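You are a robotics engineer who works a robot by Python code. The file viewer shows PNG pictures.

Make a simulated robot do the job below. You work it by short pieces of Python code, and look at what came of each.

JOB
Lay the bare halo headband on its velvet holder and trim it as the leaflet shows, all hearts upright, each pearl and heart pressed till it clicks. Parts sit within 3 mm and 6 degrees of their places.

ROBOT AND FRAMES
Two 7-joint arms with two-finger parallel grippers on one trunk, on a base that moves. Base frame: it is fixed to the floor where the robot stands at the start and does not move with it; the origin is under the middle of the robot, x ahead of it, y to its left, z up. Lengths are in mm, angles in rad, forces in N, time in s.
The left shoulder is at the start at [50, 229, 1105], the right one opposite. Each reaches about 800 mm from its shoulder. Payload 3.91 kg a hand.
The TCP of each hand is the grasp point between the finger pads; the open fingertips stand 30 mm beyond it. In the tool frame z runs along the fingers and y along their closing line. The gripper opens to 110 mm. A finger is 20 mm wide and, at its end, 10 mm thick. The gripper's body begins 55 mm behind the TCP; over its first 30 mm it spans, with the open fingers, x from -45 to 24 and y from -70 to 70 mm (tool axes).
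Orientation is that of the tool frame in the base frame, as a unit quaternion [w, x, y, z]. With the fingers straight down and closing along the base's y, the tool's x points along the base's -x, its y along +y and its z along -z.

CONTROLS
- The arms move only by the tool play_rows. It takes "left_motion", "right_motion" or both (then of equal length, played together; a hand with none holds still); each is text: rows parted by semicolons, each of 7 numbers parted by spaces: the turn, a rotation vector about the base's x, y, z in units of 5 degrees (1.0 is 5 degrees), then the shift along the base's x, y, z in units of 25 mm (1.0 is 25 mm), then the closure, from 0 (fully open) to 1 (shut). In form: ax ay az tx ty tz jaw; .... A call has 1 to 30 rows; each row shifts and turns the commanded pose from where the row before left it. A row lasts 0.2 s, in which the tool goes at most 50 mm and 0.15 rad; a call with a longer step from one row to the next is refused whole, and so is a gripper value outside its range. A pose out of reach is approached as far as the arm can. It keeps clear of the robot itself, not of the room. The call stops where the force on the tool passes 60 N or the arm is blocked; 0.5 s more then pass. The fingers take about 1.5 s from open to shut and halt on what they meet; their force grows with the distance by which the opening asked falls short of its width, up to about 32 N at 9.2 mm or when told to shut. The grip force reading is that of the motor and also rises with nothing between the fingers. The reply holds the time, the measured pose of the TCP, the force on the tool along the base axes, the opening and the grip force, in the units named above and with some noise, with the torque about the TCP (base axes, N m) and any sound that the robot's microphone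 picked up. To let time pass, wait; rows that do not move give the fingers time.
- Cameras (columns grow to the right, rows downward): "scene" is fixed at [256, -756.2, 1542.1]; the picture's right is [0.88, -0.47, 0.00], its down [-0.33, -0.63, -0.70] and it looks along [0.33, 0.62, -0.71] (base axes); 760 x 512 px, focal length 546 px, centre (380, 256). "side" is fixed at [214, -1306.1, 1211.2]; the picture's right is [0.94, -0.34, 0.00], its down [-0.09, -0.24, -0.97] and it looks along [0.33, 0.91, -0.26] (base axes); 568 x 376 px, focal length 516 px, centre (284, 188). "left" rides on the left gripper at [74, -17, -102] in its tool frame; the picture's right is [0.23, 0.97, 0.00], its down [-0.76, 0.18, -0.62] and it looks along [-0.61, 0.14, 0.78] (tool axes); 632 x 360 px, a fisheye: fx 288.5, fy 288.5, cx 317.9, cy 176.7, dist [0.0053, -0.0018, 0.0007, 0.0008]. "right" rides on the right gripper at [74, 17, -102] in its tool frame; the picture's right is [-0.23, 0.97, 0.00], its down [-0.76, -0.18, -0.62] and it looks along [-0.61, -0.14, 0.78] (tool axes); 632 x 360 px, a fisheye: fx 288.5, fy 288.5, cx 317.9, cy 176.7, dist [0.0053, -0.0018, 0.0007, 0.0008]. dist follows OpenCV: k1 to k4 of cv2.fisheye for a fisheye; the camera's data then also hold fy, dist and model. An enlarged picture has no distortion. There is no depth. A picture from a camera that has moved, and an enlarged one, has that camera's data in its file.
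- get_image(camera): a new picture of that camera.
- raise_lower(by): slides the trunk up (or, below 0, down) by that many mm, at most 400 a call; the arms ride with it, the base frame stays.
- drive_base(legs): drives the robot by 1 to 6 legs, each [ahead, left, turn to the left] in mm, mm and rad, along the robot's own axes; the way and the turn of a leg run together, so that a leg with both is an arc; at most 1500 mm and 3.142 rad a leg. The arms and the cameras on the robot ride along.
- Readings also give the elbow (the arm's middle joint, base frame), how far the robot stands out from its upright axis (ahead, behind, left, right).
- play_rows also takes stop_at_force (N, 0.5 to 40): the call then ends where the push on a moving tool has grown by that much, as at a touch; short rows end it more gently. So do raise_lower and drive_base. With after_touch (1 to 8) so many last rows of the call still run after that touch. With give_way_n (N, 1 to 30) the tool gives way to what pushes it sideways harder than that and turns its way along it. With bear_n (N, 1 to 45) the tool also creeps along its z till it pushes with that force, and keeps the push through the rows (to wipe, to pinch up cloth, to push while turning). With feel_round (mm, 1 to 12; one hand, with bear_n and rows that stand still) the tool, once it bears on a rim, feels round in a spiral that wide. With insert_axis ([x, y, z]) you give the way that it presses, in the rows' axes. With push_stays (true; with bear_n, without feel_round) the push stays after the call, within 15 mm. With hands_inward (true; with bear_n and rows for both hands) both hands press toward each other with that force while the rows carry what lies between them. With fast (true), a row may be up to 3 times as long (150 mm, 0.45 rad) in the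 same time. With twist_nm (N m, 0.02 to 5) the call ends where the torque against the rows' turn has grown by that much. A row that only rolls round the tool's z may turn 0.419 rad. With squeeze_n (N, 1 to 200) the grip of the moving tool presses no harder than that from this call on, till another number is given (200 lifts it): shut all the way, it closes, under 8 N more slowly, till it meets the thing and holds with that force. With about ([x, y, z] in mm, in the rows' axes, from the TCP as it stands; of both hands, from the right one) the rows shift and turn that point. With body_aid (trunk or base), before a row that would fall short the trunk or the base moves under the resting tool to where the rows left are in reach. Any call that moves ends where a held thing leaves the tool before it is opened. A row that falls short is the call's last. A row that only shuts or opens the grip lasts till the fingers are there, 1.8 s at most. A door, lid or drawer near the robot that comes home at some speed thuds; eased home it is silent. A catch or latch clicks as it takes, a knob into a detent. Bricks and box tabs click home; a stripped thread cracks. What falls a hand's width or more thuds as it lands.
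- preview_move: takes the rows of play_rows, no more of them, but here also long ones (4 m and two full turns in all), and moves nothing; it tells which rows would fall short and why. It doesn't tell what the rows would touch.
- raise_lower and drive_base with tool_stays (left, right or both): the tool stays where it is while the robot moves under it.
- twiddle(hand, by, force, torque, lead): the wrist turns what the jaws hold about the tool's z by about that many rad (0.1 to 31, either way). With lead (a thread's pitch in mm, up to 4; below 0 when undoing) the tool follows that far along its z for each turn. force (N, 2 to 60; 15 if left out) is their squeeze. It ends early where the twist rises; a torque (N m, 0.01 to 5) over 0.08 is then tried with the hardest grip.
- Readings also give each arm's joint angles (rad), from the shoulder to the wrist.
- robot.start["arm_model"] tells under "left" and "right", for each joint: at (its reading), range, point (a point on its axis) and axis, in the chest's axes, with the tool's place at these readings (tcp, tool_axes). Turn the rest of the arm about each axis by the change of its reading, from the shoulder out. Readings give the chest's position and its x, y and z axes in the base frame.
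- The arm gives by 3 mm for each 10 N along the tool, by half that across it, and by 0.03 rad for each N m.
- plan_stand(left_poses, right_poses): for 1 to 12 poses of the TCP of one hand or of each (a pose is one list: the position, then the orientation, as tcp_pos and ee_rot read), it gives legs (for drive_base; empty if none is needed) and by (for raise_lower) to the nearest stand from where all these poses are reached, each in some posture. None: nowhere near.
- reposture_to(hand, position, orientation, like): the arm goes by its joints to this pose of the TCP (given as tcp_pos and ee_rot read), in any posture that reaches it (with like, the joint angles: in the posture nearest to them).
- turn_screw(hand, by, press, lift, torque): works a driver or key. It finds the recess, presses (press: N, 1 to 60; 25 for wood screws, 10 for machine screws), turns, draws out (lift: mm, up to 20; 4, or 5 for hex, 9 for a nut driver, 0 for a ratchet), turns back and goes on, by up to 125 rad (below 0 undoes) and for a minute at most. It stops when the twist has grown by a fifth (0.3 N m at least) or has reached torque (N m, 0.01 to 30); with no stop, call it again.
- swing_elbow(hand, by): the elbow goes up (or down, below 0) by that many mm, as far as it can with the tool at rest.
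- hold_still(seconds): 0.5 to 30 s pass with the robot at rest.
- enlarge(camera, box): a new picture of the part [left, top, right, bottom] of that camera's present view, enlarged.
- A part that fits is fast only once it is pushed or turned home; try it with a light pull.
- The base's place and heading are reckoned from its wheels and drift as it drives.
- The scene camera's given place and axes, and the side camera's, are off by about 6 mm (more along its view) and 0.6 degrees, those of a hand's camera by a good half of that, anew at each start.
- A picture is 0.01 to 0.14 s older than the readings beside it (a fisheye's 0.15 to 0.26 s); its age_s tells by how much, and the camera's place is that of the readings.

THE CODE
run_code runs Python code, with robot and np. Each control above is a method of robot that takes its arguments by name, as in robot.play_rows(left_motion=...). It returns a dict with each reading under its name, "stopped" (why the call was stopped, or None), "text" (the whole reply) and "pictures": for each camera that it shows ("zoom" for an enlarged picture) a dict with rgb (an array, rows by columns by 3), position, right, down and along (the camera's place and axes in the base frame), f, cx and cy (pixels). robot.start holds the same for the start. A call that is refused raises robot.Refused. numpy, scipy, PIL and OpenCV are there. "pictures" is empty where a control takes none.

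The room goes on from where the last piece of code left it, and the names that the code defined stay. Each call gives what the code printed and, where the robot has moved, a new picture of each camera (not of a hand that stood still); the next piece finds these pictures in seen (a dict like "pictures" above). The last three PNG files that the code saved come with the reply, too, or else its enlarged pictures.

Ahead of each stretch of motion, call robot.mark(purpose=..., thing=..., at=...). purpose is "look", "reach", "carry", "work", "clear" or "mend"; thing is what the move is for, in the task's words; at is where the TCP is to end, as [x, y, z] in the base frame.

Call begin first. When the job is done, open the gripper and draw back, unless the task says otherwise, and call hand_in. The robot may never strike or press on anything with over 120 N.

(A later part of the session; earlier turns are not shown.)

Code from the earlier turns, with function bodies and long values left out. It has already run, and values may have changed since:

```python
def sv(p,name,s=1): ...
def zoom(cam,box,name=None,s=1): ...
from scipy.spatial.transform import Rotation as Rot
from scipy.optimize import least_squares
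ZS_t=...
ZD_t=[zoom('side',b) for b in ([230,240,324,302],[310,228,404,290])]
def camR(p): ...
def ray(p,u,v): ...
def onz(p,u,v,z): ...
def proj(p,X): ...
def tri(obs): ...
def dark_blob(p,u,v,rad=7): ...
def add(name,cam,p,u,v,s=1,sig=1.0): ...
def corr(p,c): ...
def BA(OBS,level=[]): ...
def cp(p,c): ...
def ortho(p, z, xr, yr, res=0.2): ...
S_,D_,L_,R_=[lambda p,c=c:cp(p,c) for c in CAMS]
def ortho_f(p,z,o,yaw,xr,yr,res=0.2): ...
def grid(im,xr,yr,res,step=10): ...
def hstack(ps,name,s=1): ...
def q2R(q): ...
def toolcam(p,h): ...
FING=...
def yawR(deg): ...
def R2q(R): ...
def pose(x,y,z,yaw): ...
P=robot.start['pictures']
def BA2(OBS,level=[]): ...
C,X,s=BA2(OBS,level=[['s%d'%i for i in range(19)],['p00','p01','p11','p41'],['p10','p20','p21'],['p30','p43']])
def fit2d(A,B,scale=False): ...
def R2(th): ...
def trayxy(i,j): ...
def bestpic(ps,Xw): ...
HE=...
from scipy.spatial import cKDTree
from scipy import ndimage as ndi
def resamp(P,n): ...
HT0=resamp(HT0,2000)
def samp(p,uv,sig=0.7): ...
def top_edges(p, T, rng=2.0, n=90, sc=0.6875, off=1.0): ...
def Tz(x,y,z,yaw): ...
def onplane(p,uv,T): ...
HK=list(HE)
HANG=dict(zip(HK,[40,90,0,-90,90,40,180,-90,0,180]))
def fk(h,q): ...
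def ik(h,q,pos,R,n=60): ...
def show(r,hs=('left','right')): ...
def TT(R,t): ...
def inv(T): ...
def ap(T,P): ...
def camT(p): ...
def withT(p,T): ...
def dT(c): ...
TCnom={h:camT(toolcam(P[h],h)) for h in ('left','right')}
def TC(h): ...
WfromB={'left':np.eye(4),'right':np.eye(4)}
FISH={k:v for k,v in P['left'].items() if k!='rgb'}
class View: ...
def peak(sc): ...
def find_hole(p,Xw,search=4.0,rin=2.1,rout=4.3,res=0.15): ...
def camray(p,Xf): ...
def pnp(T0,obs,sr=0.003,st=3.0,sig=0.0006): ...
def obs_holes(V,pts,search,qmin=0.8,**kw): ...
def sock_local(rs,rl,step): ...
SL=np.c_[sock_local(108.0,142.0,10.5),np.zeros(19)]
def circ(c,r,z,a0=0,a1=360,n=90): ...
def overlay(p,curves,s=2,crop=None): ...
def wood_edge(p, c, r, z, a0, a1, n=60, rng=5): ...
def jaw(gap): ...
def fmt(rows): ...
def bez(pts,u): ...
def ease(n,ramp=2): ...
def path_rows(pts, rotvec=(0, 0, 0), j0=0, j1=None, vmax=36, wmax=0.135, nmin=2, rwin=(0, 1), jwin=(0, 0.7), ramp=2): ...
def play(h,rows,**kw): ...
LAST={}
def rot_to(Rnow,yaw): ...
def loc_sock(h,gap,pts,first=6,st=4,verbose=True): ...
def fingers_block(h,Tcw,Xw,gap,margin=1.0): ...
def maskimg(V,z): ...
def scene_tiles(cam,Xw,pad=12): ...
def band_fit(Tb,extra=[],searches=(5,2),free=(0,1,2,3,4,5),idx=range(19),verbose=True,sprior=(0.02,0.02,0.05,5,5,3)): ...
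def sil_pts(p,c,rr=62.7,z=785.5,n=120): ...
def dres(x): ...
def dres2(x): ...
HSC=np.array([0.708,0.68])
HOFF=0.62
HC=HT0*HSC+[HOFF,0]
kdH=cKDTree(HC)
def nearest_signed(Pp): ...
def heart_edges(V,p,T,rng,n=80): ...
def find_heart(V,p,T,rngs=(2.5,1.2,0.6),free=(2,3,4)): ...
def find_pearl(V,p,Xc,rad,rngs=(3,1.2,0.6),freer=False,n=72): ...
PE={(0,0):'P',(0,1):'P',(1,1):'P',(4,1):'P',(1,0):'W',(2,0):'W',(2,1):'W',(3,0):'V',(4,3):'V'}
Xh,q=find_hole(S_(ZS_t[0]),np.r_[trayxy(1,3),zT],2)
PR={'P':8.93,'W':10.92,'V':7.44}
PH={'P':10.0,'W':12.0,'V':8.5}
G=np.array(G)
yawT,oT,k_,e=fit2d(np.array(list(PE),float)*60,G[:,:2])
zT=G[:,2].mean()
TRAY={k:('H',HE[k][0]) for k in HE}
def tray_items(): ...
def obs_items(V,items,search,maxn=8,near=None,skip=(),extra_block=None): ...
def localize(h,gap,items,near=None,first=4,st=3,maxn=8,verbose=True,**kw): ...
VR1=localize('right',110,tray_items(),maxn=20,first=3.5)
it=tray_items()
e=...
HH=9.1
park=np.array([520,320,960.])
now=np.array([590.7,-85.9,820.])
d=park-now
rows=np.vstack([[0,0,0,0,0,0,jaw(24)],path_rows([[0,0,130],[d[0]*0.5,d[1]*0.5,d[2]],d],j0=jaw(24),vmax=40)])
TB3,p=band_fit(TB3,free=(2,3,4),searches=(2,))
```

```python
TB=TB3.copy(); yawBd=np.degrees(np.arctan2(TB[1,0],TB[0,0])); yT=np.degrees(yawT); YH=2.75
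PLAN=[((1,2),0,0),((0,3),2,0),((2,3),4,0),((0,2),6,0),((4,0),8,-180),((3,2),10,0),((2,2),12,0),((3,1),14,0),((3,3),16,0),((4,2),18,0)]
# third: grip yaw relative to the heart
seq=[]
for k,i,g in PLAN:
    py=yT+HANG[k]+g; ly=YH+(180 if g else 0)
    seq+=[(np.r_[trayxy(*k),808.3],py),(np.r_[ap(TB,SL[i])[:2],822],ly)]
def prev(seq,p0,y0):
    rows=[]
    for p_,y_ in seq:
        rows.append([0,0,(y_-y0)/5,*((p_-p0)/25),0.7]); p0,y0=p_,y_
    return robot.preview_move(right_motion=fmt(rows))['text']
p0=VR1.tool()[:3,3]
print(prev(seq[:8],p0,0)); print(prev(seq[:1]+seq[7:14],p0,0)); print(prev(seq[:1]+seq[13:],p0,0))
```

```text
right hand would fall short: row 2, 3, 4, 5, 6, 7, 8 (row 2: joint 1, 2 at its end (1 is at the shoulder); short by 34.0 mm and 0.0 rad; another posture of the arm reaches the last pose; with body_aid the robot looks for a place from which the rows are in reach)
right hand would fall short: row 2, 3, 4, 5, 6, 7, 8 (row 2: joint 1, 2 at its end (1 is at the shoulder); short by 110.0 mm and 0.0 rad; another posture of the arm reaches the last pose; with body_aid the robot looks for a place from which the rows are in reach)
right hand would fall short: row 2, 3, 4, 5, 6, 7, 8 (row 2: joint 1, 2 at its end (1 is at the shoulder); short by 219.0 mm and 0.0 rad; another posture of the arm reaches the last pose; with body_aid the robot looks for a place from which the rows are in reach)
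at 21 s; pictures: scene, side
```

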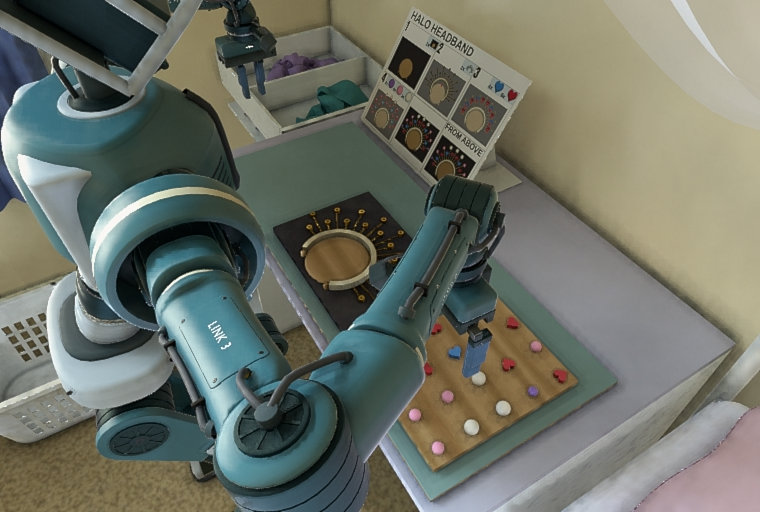

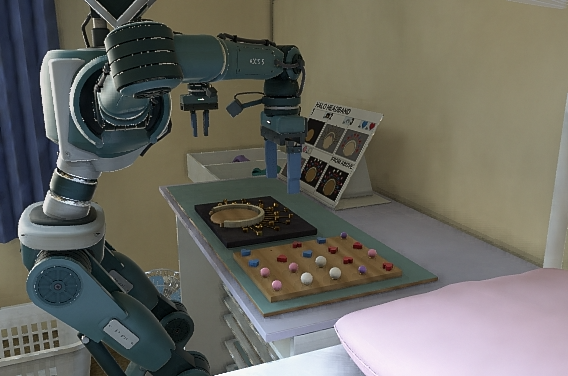

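```python
chest=np.array(LAST['left']['chest position']); print(chest, LAST['left']['right_joint angles'],LAST['left']['right_tcp_pos'])
q0=np.array(LAST['left']['right_joint angles'])
tg=np.r_[trayxy(1,2),885]-[1.0,2.5,-1.5]
for seed in ([1.1,1.0,-1.3,2.1,1.3,-1.5,0.9],[0.8,1.1,-1.0,2.1,1.4,-1.5,0.9]):
    q1,e,m,el=ik('right',seed,tg-chest,yawR(yT)); print(q1,e,m,el+chest)
    for u in np.linspace(0,1,6):
        p_,R_,pts,_=fk('right',q0+(q1-q0)*u); print('  ',p_+chest,np.degrees(Rot.from_matrix(R_@yawR(0).T).as_rotvec()),pts[3]+chest)
R_=lambda p:cp(p,'right')
```

```text
[ 206.5  -78.3 1107.2] [0.023, 1.841, 0.113, 2.232, 1.868, -1.51, 0.665] [521.9, -434.8, 989.8]
[ 1.25  1.32 -1.34  2.25  1.46 -1.56  0.87] 0.0012315458902024887 0.2611013691332995 [ 347.48 -603.26 1081.83]
   [ 522.2  -435.43  990.31] [ 0.07  0.   -0.03] [ 274.4  -605.47 1192.58]
   [ 517.88 -446.13  965.05] [ 2.31 -0.07 -4.65] [ 262.71 -613.59 1158.78]
   [ 519.11 -439.85  938.36] [ 4.34  0.31 -6.23] [ 266.73 -617.27 1125.38]
   [ 525.48 -421.44  914.92] [ 5.14  0.72 -5.05] [ 284.89 -616.54 1098.4 ]
   [ 534.84 -397.85  897.44] [ 3.87  0.74 -1.75] [ 313.53 -611.71 1082.84]
   [ 545.28 -376.87  886.5 ] [ 0.   -0.    2.78] [ 347.49 -603.26 1081.92]
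[ 1.12  1.31 -1.19  2.25  1.45 -1.6   0.87] 0.0014024326526757315 0.2610838936435331 [ 346.58 -602.47 1071.51]
   [ 522.2  -435.43  990.31] [ 0.07  0.   -0.03] [ 274.4  -605.47 1192.58]
   [ 518.19 -445.92  965.49] [ 1.97  0.01 -4.3 ] [ 264.17 -613.6  1158.55]
   [ 519.25 -440.71  939.31] [ 3.69  0.41 -5.81] [ 268.21 -617.25 1124.82]
   [ 525.26 -423.63  915.95] [ 4.36  0.8  -4.78] [ 285.37 -616.44 1096.43]
   [ 534.53 -400.25  898.07] [ 3.29  0.78 -1.68] [ 312.85 -611.39 1077.72]
   [ 545.27 -376.87  886.5 ] [ 0.   -0.    2.78] [ 346.59 -602.49 1071.73]
at 21 s; pictures: none, as the robot has not moved
```

```python
gp=np.r_[trayxy(1,2),808.3]
robot.mark(purpose='reach',thing='red heart',at=gp.round(1).tolist())
r=robot.reposture_to(hand='right',position=[float(v) for v in tg],orientation=[float(v) for v in R2q(yawR(yT))],like=[1.15,1.31,-1.22,2.25,1.45,-1.6,0.87]); show(r,('right',)); LAST['right']=r
print(r['chest position'],r['right_elbow'])
VR2=localize('right',110,tray_items(),near=gp,first=4)
p0=VR2.tool()[:3,3]
print(prev(seq[:8],p0,yT)); print(prev(seq[:1]+seq[7:14],p0,yT)); print(prev(seq[:1]+seq[13:],p0,yT))
```

```text
t 23.8 stopped None
  right [545.5, -376.8, 885.1] [0.001, -0.023, 1.0, 0.0] F [0.0, 0.5, -0.3] T [0.03, -0.03, 0.01] gap 110.2 grip 0.0 q [1.112, 1.316, -1.183, 2.253, 1.447, -1.595, 0.869]
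[206.4, -78.3, 1106.7] [342.9, -601.2, 1070.7]
 loc [(1, 2), (1, 3), (0, 2), (1, 1), (2, 2), (2, 3), (0, 1), (2, 1)] err [0.04 0.16 0.03 0.01 0.08 0.04 0.06 0.11] 
  cam shift [1.51 0.23 2.55] rot [ 0.08  0.05 -0.03] tool [ 547.   -376.6   884.77] ypr [ 2.47 -0.01 -0.02]
every row is in reach
every row is in reach
every row is in reach
at 24 s; pictures: scene, right, side, 129_zoom.png, 130_zoom.png, 131_zoom.png
```

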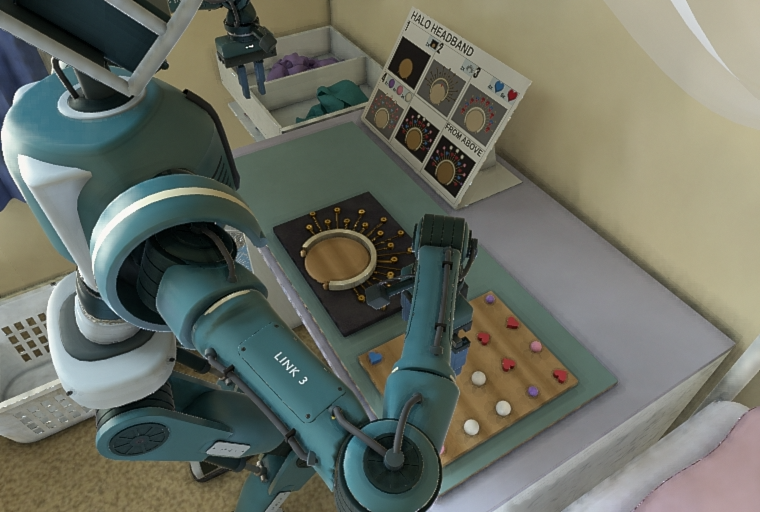

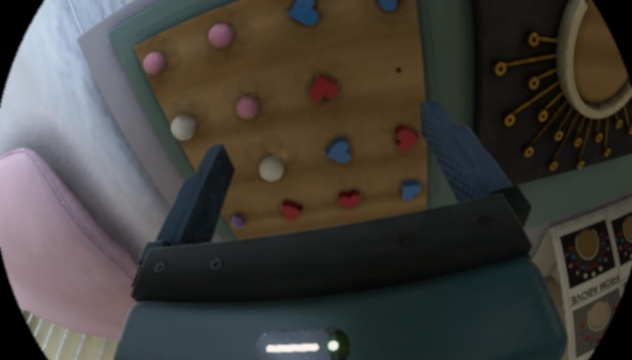

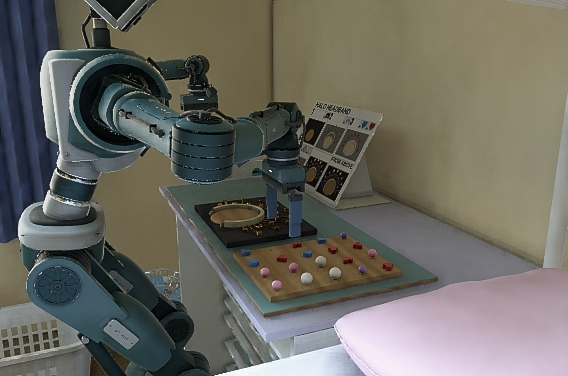

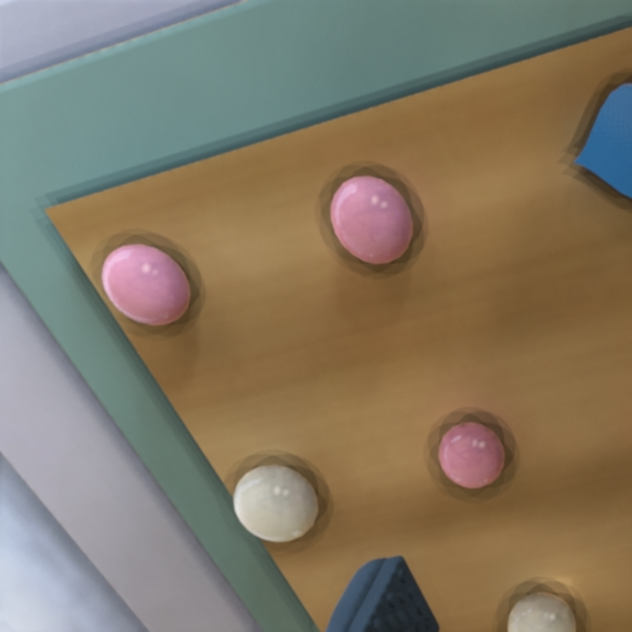

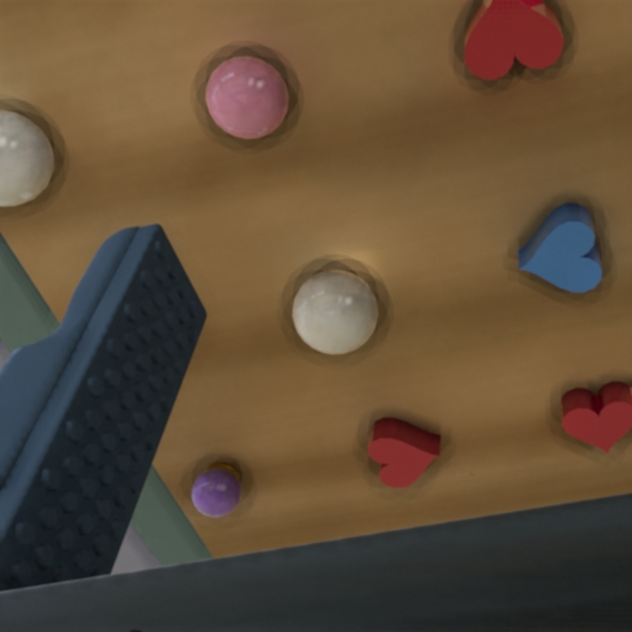

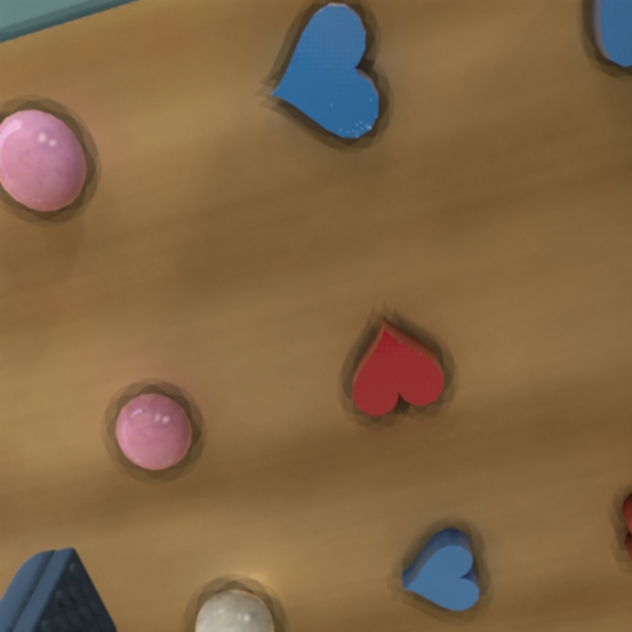

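```python
def yaw_of(T): 
    M=T[:3,:3]@yawR(0).T; return np.degrees(np.arctan2(M[1,0],M[0,0]))
def wrap(a): return (a+180)%360-180
d=gp+[0,0,16]-VR2.tool()[:3,3]
rows=path_rows([[d[0],d[1],d[2]*.5],d],rotvec=[0,0,np.radians(wrap(yT-yaw_of(VR2.tool())))],j0=jaw(80),j1=jaw(34),vmax=12,jwin=(0,0.4),ramp=1); print(len(rows))
r=play('right',rows)
VR3=localize('right',r['right_finger_gap'],tray_items(),near=gp,first=3); print('target',gp+[0,0,16])
def handshot(V,name='a.png',curves=[],s=1.6,box=[275,60,395,180]):
    p=withT(robot.enlarge(camera=V.h,box=box)['pictures']['zoom'],V.T); sv({'rgb':overlay(p,curves,s)},name); return p
def fing_curves(V):
    out=[]
    for sy in (-1,1): out.append((ap(V.tool(),[[x,sy*V.gap/2,30] for x in np.linspace(-9.46,9.46,10)]),(255,255,0)))
    return out
p=handshot(VR3,curves=fing_curves(VR3)+[(ap(Tz(*gp[:2],zT+HH,yawT),np.c_[HC[::30],np.zeros(len(HC[::30]))]),(0,255,0))])
```

```text
7
t 25.6 stopped None
  right [543.2, -374.6, 826.7] [0.0, -0.027, 1.0, -0.001] F [0.6, -0.8, -0.2] T [-0.01, 0.01, -0.02] gap 33.5 grip 0.1 q [0.984, 1.292, -1.26, 2.215, 1.292, -1.461, 0.86]
  >> ["right joints allow a turn about the tool's z of: [2.094, -3.84]"]
 loc [(1, 2), (1, 3), (0, 2), (1, 1), (2, 2), (2, 3), (0, 1), (1, 0)] err [0.04 0.18 0.03 0.02 0.05 0.05 0.03 0.06] 
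  cam shift [2.64 0.89 2.16] rot [ 0.17  0.02 -0.14] tool [ 545.61 -373.9   824.99] ypr [ 3.   -0.05  0.12]
target [ 546.27 -374.37  824.3 ]
at 26 s; pictures: scene, right, side, a.png
```

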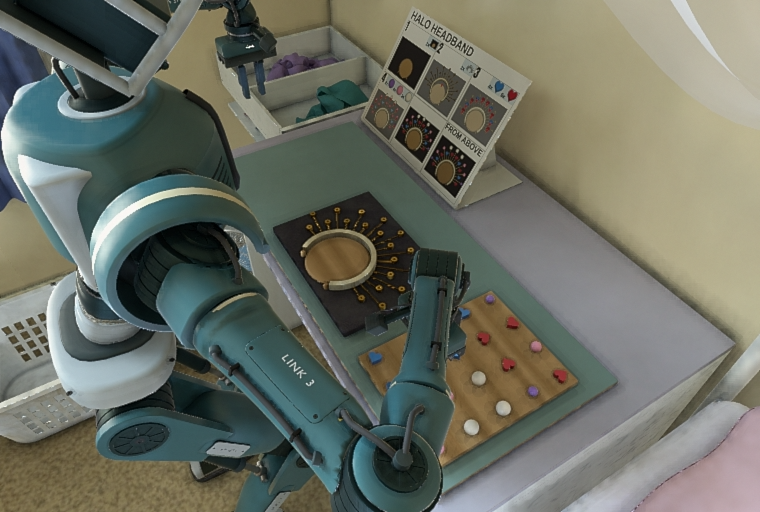

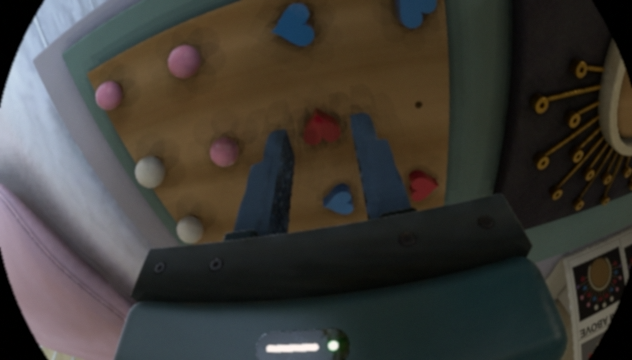

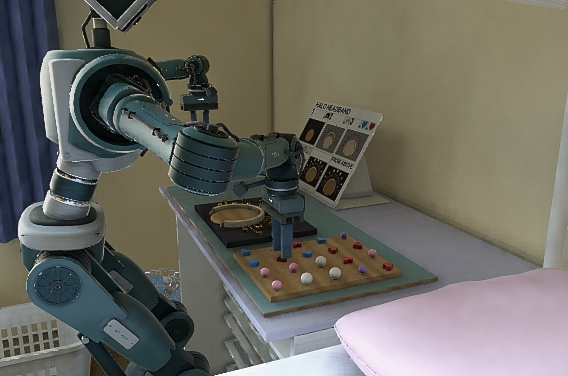

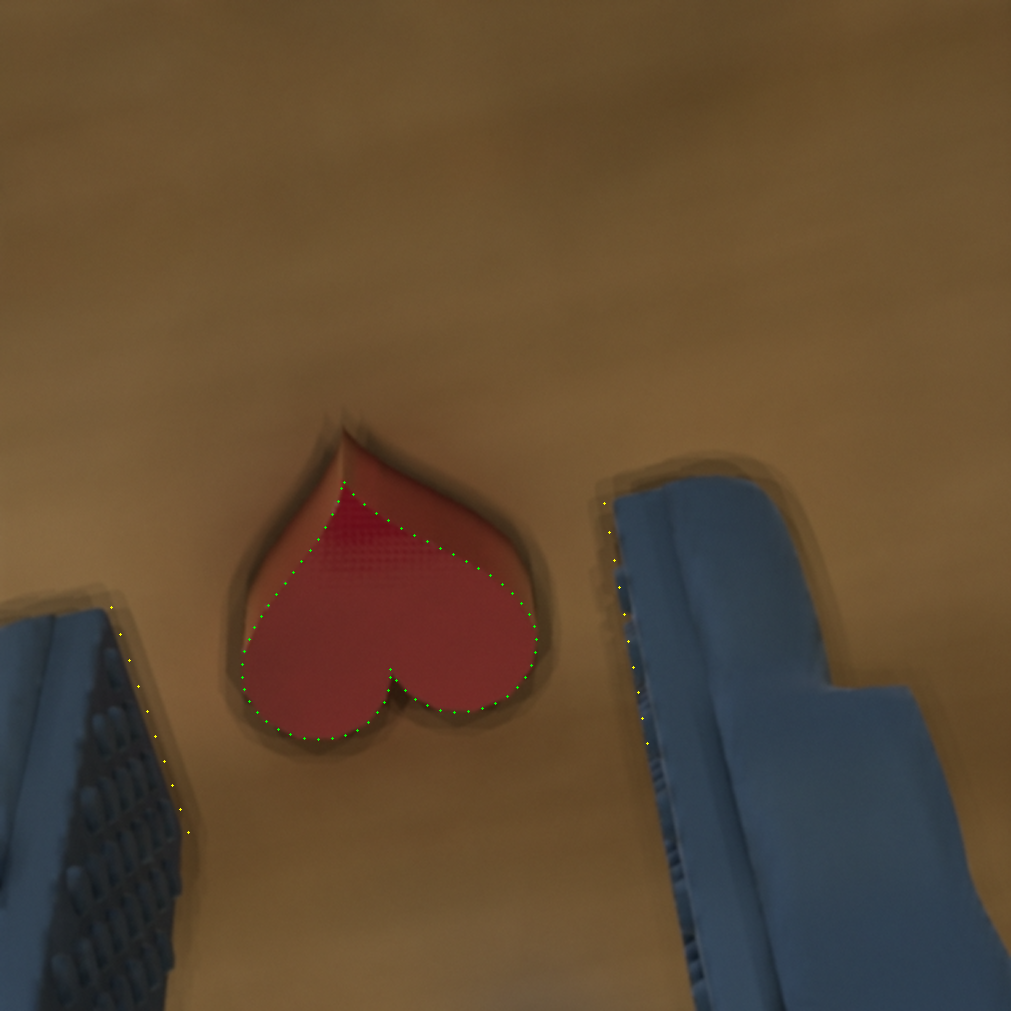

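```python
pd_=D_(zoom('side',[255,225,315,275]))
def fing_box(Tt,gap):
    out=[]
    for sy in (-1,1):
        for yy in (gap/2+0.6,gap/2+4):
            out.append((ap(Tt,[[x,sy*yy,30] for x in np.linspace(-9.46,9.46,8)]),(255,255,0)))
        for xx in (-9.46,9.46): out.append((ap(Tt,[[xx,sy*(gap/2+.6),z] for z in np.linspace(10,30,8)]),(255,0,0)))
    return out
sv({'rgb':overlay(pd_,fing_box(VR3.tool(),33.7)+[(ap(Tz(*gp[:2],zT+HH,yawT),np.c_[HC[::60],np.zeros(len(HC[::60]))]),(0,255,0))],2.5)},'a.png')
ZRf2=[zoom('right',b) for b in ([250,105,320,175],[325,95,395,165])]; hstack(ZRf2,'b.png',1.2)
```

```text
at 26 s; pictures: a.png, b.png
```

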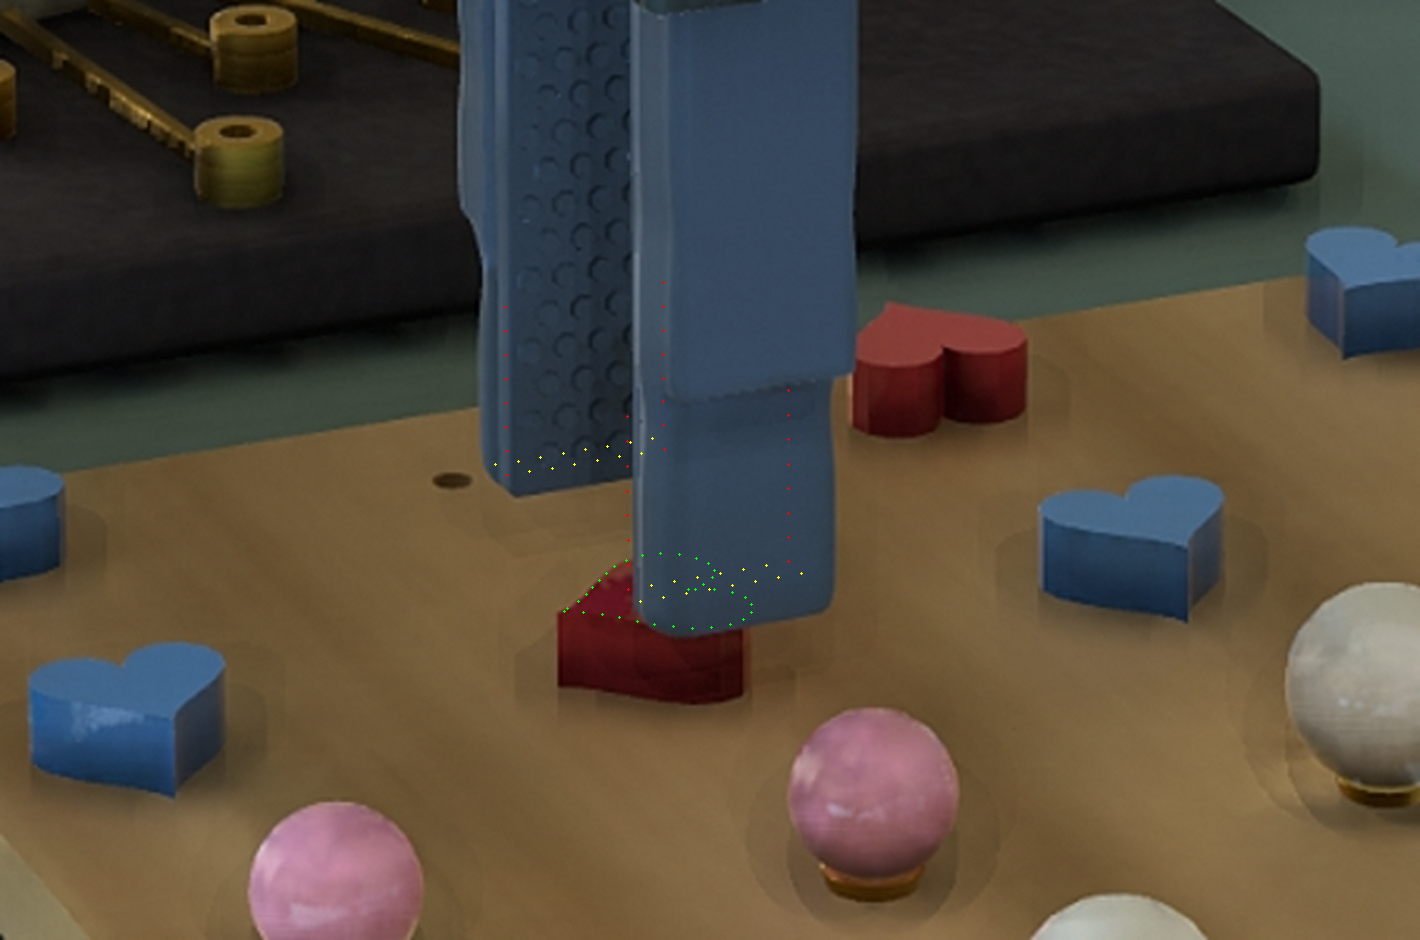

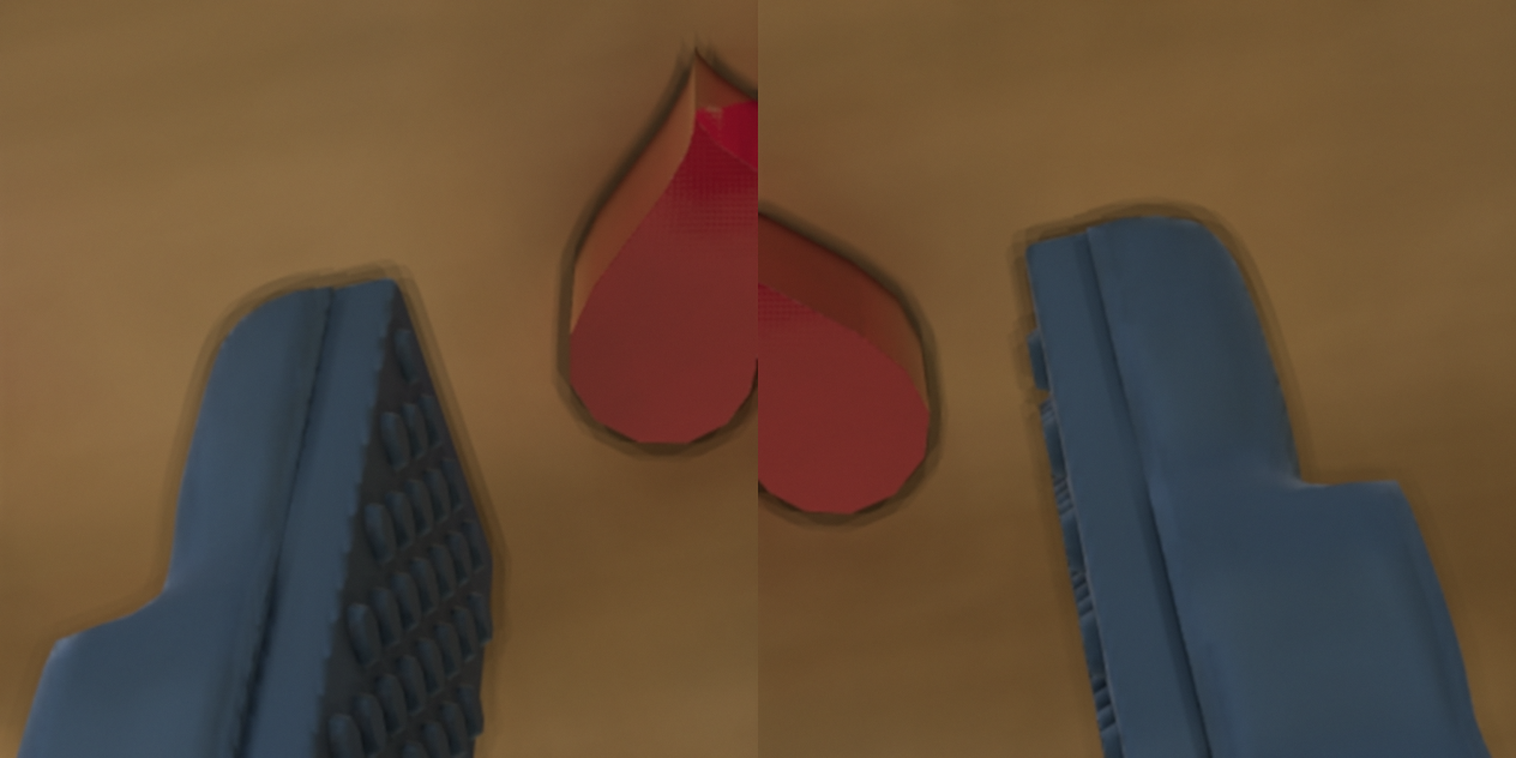

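```python
for k in [(0,1),(1,1)]:
    Xc=np.r_[trayxy(*k),zT+10]; a=find_pearl(None,pd_,Xc,8.93,freer=True); print(k,(proj(pd_,a[0])-proj(pd_,Xc))*2.5,a[1:])
Xh=np.r_[trayxy(1,3),zT]; print(proj(pd_,Xh)*2.5)
F2=[(ZRf2[0],394/1.2,279/1.2,-1,1),(ZRf2[0],493/1.2,565/1.2,-1,-1),(ZRf2[1],(1026-758.4)/1.2,245/1.2,1,1)]
Cr0=C['right'].copy()
def res(x,useside=True):
    c=np.r_[Cr0[:3],x[:3]]; Tc=TCnom['right']@dT(c); r=[]
    for FF,g in ((FING['right'],110.05),(F2,x[5])):
        for p,u,v,sy,sx in FF: r+=list((proj(withT(p,Tc),np.array([sx*x[3],sy*(g/2+x[4]),30]))[0]-(u,v))/p['f']*160/0.1)
    r.append((x[5]-33.75)/0.25)
    if useside: r+=list((proj(pd_,ap(VR3.T@inv(Tc),[x[3],x[5]/2+x[4],30]))[0]*2.5-np.array([514,496])-SB)/8.5/0.25)
    return np.array(r)
SB=np.zeros(2)
for us in (False,True):
    s=least_squares(res,np.r_[Cr0[3:],9.5,0.6,33.7],args=(us,)); print(us,s.x,Cr0[3:],s.fun.round(1)); print((TCnom['right']@dT(np.r_[Cr0[:3],s.x[:3]]))[:3,3],TC('right')[:3,3])
```

```text
(0, 1) [[-2.35 -0.75]] (50, 0.06266102956042108, np.float64(8.979965547313444))
(1, 1) [[-1.09 -1.33]] (56, 0.061311673717301396, np.float64(8.915930875805188))
[[455.45 480.85]]
False [-1.76 -1.93 -6.07  9.73  0.69 33.75] [-1.71 -2.19 -4.06] [-0.2 -1.   0.4  0.4  0.3  0.3 -0.1 -0.8 -0.2 -0.5 -0.2  0.3 -0.1  1.3 -0. ]
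[  79.56   16.5  -105.54] [  78.52   16.3  -103.81]
True [-1.77 -1.84 -6.71  9.77  0.9  33.52] [-1.71 -2.19 -4.06] [-0.  -1.2  0.6  0.4  0.2  0.1 -0.3 -0.8 -0.5 -0.6 -0.3  0.3  0.2  1.  -0.9  1.1 -1.2]
[  79.87   16.56 -106.1 ] [  78.52   16.3  -103.81]
at 26 s; pictures: none, as the robot has not moved
```

```python
SB=np.array([-2.,-1]); s=least_squares(res,np.r_[Cr0[3:],9.5,0.6,33.7],args=(True,)); C['right']=np.r_[Cr0[:3],s.x[:3]]; print(s.x,TC('right')[:3,3])
print('tool',VR3.tool()[:3,3])
def sil_x(p,T,col):
    # left and right silhouette of a heart's wall, against the model
    M=np.vstack([ap(T,np.c_[HC,np.full(len(HC),-4.5)])]); uv=proj(p,M); out=[]
    for j,sg in ((uv[:,0].argmin(),-1),(uv[:,0].argmax(),1)):
        ds=np.arange(-8,8,.05); c=samp(p,uv[j]+np.c_[ds*sg,0*ds],0.5); w=(c[:,0]-1.3*c[:,1]) if col=='R' else (c[:,2]-c[:,0])
        g=np.clip(-np.gradient(w),0,None)**3; out.append(sg*(g@ds)/g.sum()*np.linalg.norm(T[:3,3]-p['position'])/p['f'])
    return np.array(out)
for k in HK:
    T=Tz(*trayxy(*k),zT+9,yawT+np.radians(HANG[k])); p=bestpic([D_(q) for q in ZD_t],T[:3,3]); e=sil_x(p,T,HE[k][0])
    p1=bestpic([S_(q) for q in ZS_t],T[:3,3]); T2,n,me=find_heart(None,p1,T,rngs=(1.2,.6))
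    print(k,HANG[k],'side',e,'scene',(inv(T)@T2)[:2,3],R2(-yawT)@(T2[:2,3]-T[:2,3]))
```

```text
[-1.76 -1.86 -6.51  9.76  0.83 33.6 ] [  79.77   16.54 -105.93]
tool [ 546.87 -374.07  822.87]
(0, 3) 40 side [-0.38 -0.55] scene [-0.13  0.57] [-0.47  0.36]
(0, 2) 90 side [-0.36 -0.59] scene [0.2  0.38] [-0.38  0.2 ]
(1, 2) 0 side [-0.18 -0.55] scene [-0.26  0.12] [-0.26  0.12]
(2, 3) -90 side [-0.   -0.21] scene [-0.16 -0.33] [-0.33  0.16]
(2, 2) 90 side [-0.13 -0.44] scene [0.12 0.13] [-0.13  0.12]
(3, 3) 40 side [-0.16 -0.47] scene [-0.02  0.23] [-0.16  0.16]
(3, 2) 180 side [ 0.41 -0.27] scene [ 0.1  -0.02] [-0.1   0.02]
(3, 1) -90 side [ 0.48 -0.02] scene [-0.01 -0.07] [-0.07  0.01]
(4, 2) 0 side [ 0.1  -0.45] scene [-0.07 -0.03] [-0.07 -0.03]
(4, 0) 180 side [ 0.4  -0.95] scene [-0.15  0.22] [ 0.15 -0.22]
at 26 s; pictures: none, as the robot has not moved
```

```python
HIST=[]
def note_loc(V):
    Tr=V.Tread@dT(C[V.h]); HIST.append((V.T[:3,3]-Tr[:3,3],Rot.from_matrix(V.T[:3,:3]@Tr[:3,:3].T).as_rotvec(),V.tool()[:3,3],yaw_of(V.tool())))
    WfromB['right']=TT(np.eye(3),np.mean([h[0] for h in HIST[-8:]],0))
for V in (VR1,VR2,VR3): note_loc(V); print(HIST[-1][0])
d=gp-VR3.tool()[:3,3]
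rows=path_rows([[d[0],d[1],d[2]*.4],d],rotvec=[0,0,np.radians(wrap(yT-yaw_of(VR3.tool())))],j0=jaw(34),j1=jaw(30),vmax=7,ramp=1); rows=np.vstack([rows,[0,0,0,0,0,0,1]]); print(len(rows))
r=play('right',rows)
VR4=localize('right',r['right_finger_gap'],tray_items(),near=gp,first=3,skip=[(1,2)]); print('target',gp); note_loc(VR4)
def inhand_heart(V,Tin):
    p=withT(robot.enlarge(camera='right',box=[275,75,385,185])['pictures']['zoom'],V.T); Tt=V.tool()
    T,n,me=find_heart(V,p,Tt@Tin,rngs=(2,1.0,0.6)); return (inv(Tt)@T if T is not None else None),n,me,p
Tin0=inv(VR4.tool())@Tz(*gp[:2],zT+9,yawT)
Tin,n,me,p=inhand_heart(VR4,Tin0); print(Tin0[:3,3],Tin[:3,3],n,me,np.degrees(Rot.from_matrix((inv(Tin0)@Tin)[:3,:3]).as_rotvec()))
hc3=np.c_[HC[::30],np.zeros(len(HC[::30]))]
sv({'rgb':overlay(p,fing_curves(VR4)+[(ap(VR4.tool()@Tin,hc3),(0,255,0))],1.6)},'a.png')
zoom('side',[255,225,315,275],'b.png',2)
```

```text
[ 2.17  2.71 -3.2 ]
[ 4.27  1.54 -1.87]
[ 5.4   2.22 -2.26]
5
t 27.2 stopped None
  right [543.7, -375.9, 810.0] [0.0, -0.027, 1.0, -0.001] F [0.3, 0.4, 0.5] T [-0.01, -0.02, 0.02] gap 20.4 grip 32.5 q [0.955, 1.281, -1.276, 2.196, 1.258, -1.428, 0.857]
  >> ["right joints allow a turn about the tool's z of: [2.094, -3.84]"]
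 loc [(1, 3), (0, 2), (1, 1), (2, 3), (0, 3), (0, 1), (1, 0), (0, 0)] err [0.19 0.03 0.03 0.05 0.04 0.01 0.09 0.01] 
  cam shift [-0.5   0.71  0.06] rot [ 0.18  0.03 -0.07] tool [ 547.43 -374.97  807.56] ypr [ 3.01 -0.06  0.14]
target [ 546.27 -374.37  808.3 ]
[ 1.15  0.61 21.72] [ 1.1   0.12 21.72] 41 0.07438548651549527 [-0.   -0.   -1.01]
at 27 s; pictures: scene, right, side, a.png, b.png
```

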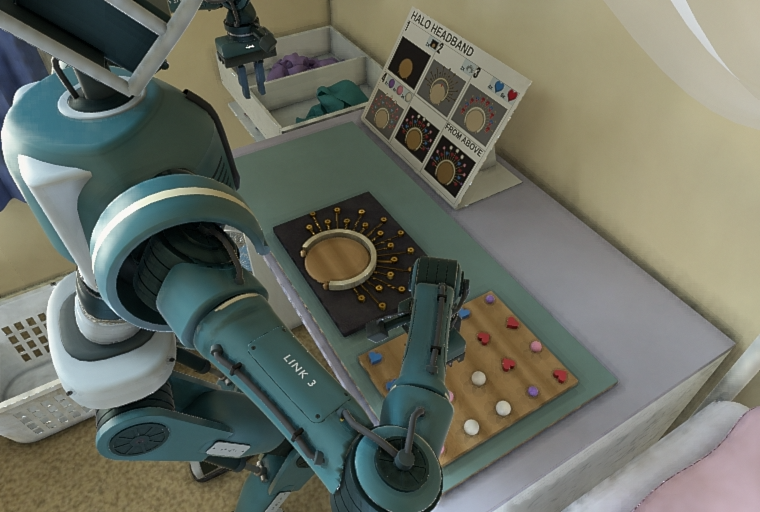

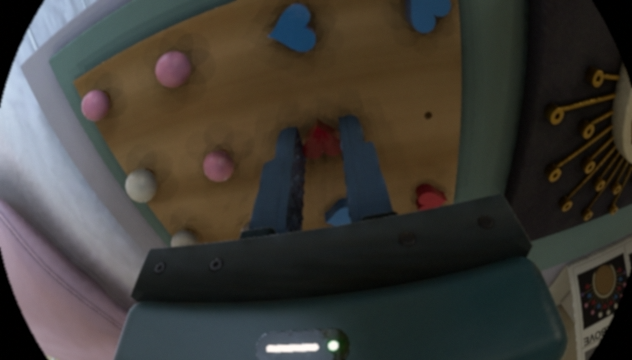

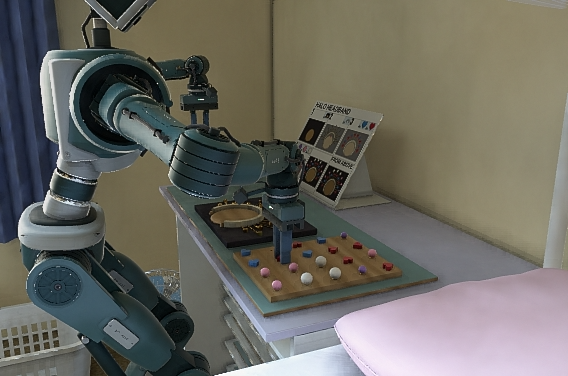

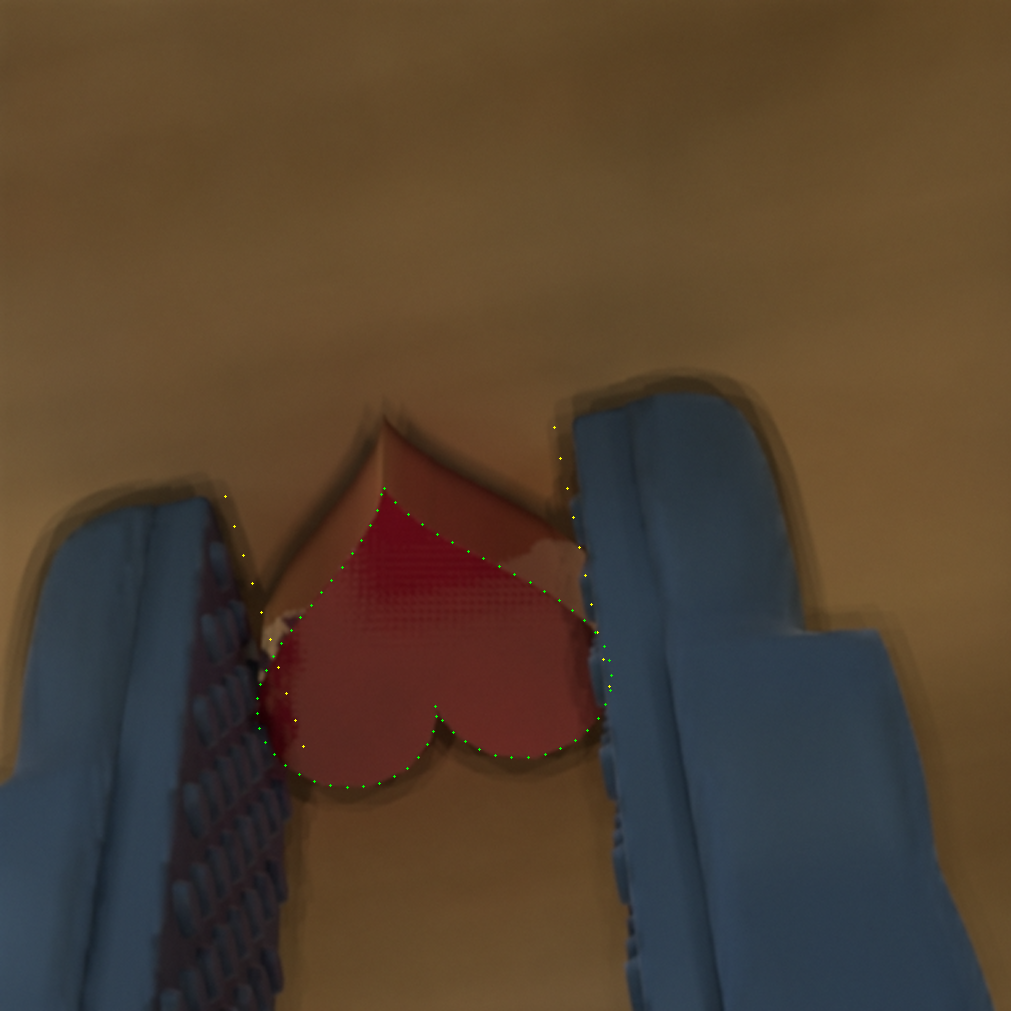

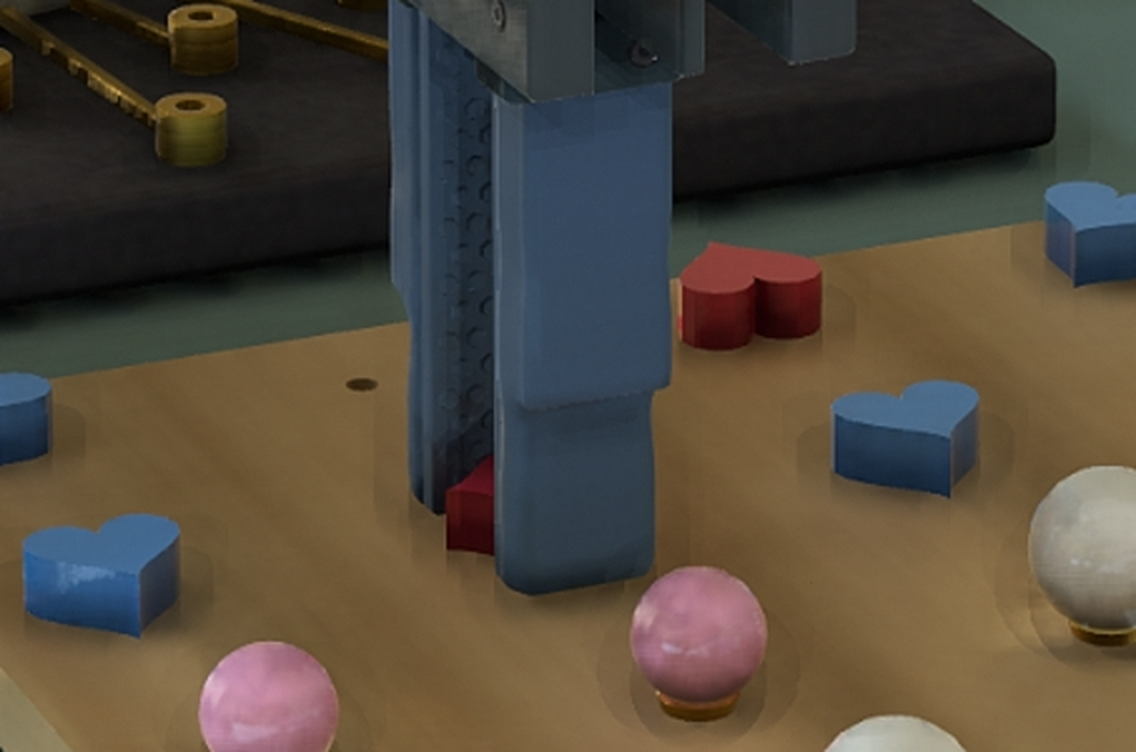

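```python
PLACED={}
def sockw(i): return ap(TB,SL[i])
def band_items():
    out={}
    for i in range(19):
        v=PLACED.get(i); s_=sockw(i)
        if v is None: out[i]=('hole',s_,None)
        elif v[0]=='H': out[i]=('heart',s_+[0,0,HH],np.radians(v[2]))
        else: out[i]=('pearl',s_+[0,0,PH[v[1]]],PR[v[1]])
    return out
def obstacles(skip_t=None,skip_s=None):
    O=[]
    for k,v in TRAY.items():
        if v is None or k==skip_t: continue
        O.append([*trayxy(*k),12 if v[0]=='H' else PR[v[1]],zT+(9 if v[0]=='H' else PH[v[1]]+PR[v[1]])])
    for i in range(19):
        if i==skip_s: continue
        v=PLACED.get(i); s_=sockw(i)
        O.append([*s_[:2],5.5,s_[2]] if v is None else [*s_[:2],12 if v[0]=='H' else PR[v[1]],s_[2]+(9 if v[0]=='H' else PH[v[1]]+PR[v[1]])])
    for x_ in ap(TB,circ([0,0],69,7.5,-135,135,70)): O.append([*x_[:2],5.5,x_[2]])
    return np.array(O)
def clearance(p0,y0,rows,O,gap0,pin=None):
    # least distance of fingers (and of the held part's pin, at depth pin below the TCP) from the obstacles
    Pp=np.vstack([p0,p0+np.cumsum(rows[:,3:6]*25,0)]); Y=np.r_[y0,y0+np.cumsum(rows[:,2]*5)]; Gp=np.r_[gap0,(1-rows[:,6])*110] if pin is None else np.full(len(Pp),gap0)
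    u=np.linspace(0,len(Pp)-1,len(Pp)*6); best=(1e9,0)
    for t in u:
        p_=np.array([np.interp(t,range(len(Pp)),Pp[:,k]) for k in range(3)]); y_=np.radians(np.interp(t,range(len(Pp)),Y)); g=np.interp(t,range(len(Pp)),Gp)
        q=np.abs((O[:,:2]-p_[:2])@R2(y_))
        for hy,zz in ((g/2+10.5,30),(g/2+14.5,9)):
            dh=np.clip(np.hypot(np.clip(q[:,0]-10,0,None),np.clip(q[:,1]-hy,0,None))-O[:,2],0,None); dv=np.clip(p_[2]-zz-O[:,3],0,None)
            best=min(best,(np.hypot(dh,dv).min(),t))
        if pin: best=min(best,(np.hypot(np.clip(np.hypot(q[:,0],q[:,1])-3-O[:,2],0,None),np.clip(p_[2]-pin-O[:,3],0,None)).min(),t))
    return np.round(best,1)
def arc_rows(d,dyaw,top,j0,j1=None,vmax=38,wmax=0.14,jwin=(0.2,0.7),rwin=(0.06,0.94)):
    return path_rows([[0,0,top*0.9],[0,0,top*1.1],[d[0],d[1],top*1.1],[d[0],d[1],max(top*0.9,d[2]+15)],d],rotvec=[0,0,np.radians(dyaw)],j0=j0,j1=j1,vmax=vmax,wmax=wmax,rwin=rwin,jwin=jwin,ramp=3)
Tn=VR4.tool(); Tt=Tz(*sockw(0)[:2],sockw(0)[2]+9,np.radians(YH))@inv(Tin)
d=Tt[:3,3]+[0,0,16]-Tn[:3,3]; dyaw=wrap(yaw_of(Tt)-yaw_of(Tn)); print(d,dyaw)
rows=arc_rows(d,dyaw,52,1); print(len(rows),np.cumsum(rows[:,3:6]*25,0).round(1).tolist(),clearance(Tn[:3,3],yaw_of(Tn),rows,obstacles((1,2),0),22,pin=39))
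robot.mark(purpose='carry',thing='red heart to its socket',at=Tt[:3,3].round(1).tolist())
r=play('right',rows); TRAY[(1,2)]=None
V5a=localize('right',r['right_finger_gap'],band_items(),near=sockw(0),first=4,skip=[0])
r=robot.hold_still(seconds=0.5); show(r,('right',))
V5=localize('right',r['right_finger_gap'],band_items(),near=sockw(0),first=4,skip=[0]); print('target',Tt[:3,3]+[0,0,16],yaw_of(Tt))
uv=proj(D_(P['side']),sockw(0)+[0,0,12])[0]; pd_=D_(zoom('side',[int(uv[0]-30),int(uv[1]-20),int(uv[0]+30),int(uv[1]+20)],'b.png',2))
Tin2,n,me,p=inhand_heart(V5,Tin); print(Tin2[:3,3],n,me,np.degrees(Rot.from_matrix((inv(Tin)@Tin2)[:3,:3]).as_rotvec()))
sv({'rgb':overlay(p,[(ap(V5.tool()@Tin2,hc3),(0,255,0)),(circ(sockw(0),2.2,sockw(0)[2],n=16),(255,255,0))],1.6)},'a.png')
```

```text
[-27.53 177.13  29.46] 0.9784717903426383
9 [[-0.0, 0.1, 9.1], [-0.6, 4.1, 26.7], [-4.0, 25.5, 42.4], [-9.4, 60.7, 49.5], [-15.0, 96.7, 51.4], [-20.6, 132.6, 50.2], [-24.8, 159.3, 46.2], [-27.2, 175.1, 38.2], [-27.5, 177.1, 29.5]] [14.8  9. ]
t 29.4 stopped None
  right [516.4, -198.3, 841.1] [0.001, -0.031, 1.0, -0.001] F [0.0, 0.7, 0.2] T [0.0, -0.01, 0.01] gap 20.4 grip 31.9 q [1.052, 0.707, -1.335, 2.279, 1.199, -1.735, 1.433]
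  >> ["right joints allow a turn about the tool's z of: [1.571, -4.538]"]
 loc [3, 14, 16, 13, 15] err [0.01 0.04 0.09 0.08 0.06] 
  cam shift [-1.37  0.37  0.  ] rot [-0.02  0.04  0.03] tool [ 518.23 -196.79  837.83] ypr [ 3.51 -0.09 -0.15]
t 29.9 stopped None
  right [516.4, -198.4, 841.3] [0.001, -0.031, 1.0, -0.001] F [-0.5, -0.7, -1.2] T [0.01, -0.03, 0.01] gap 20.4 grip 31.9 q [1.054, 0.709, -1.335, 2.281, 1.199, -1.735, 1.433]
 loc [3, 14, 16, 13, 15] err [0.   0.06 0.04 0.08 0.03] 
  cam shift [-0.48  0.27 -1.69] rot [-0.    0.03  0.  ] tool [ 519.13 -197.03  836.44] ypr [ 3.48 -0.1  -0.1 ]
target [ 519.9  -197.84  837.02] 3.9878313478185365
[ 1.05  0.08 21.72] 38 0.08448505049621051 [ 0.    0.   -0.05]
at 30 s; pictures: scene, right, side, b.png, a.png
```

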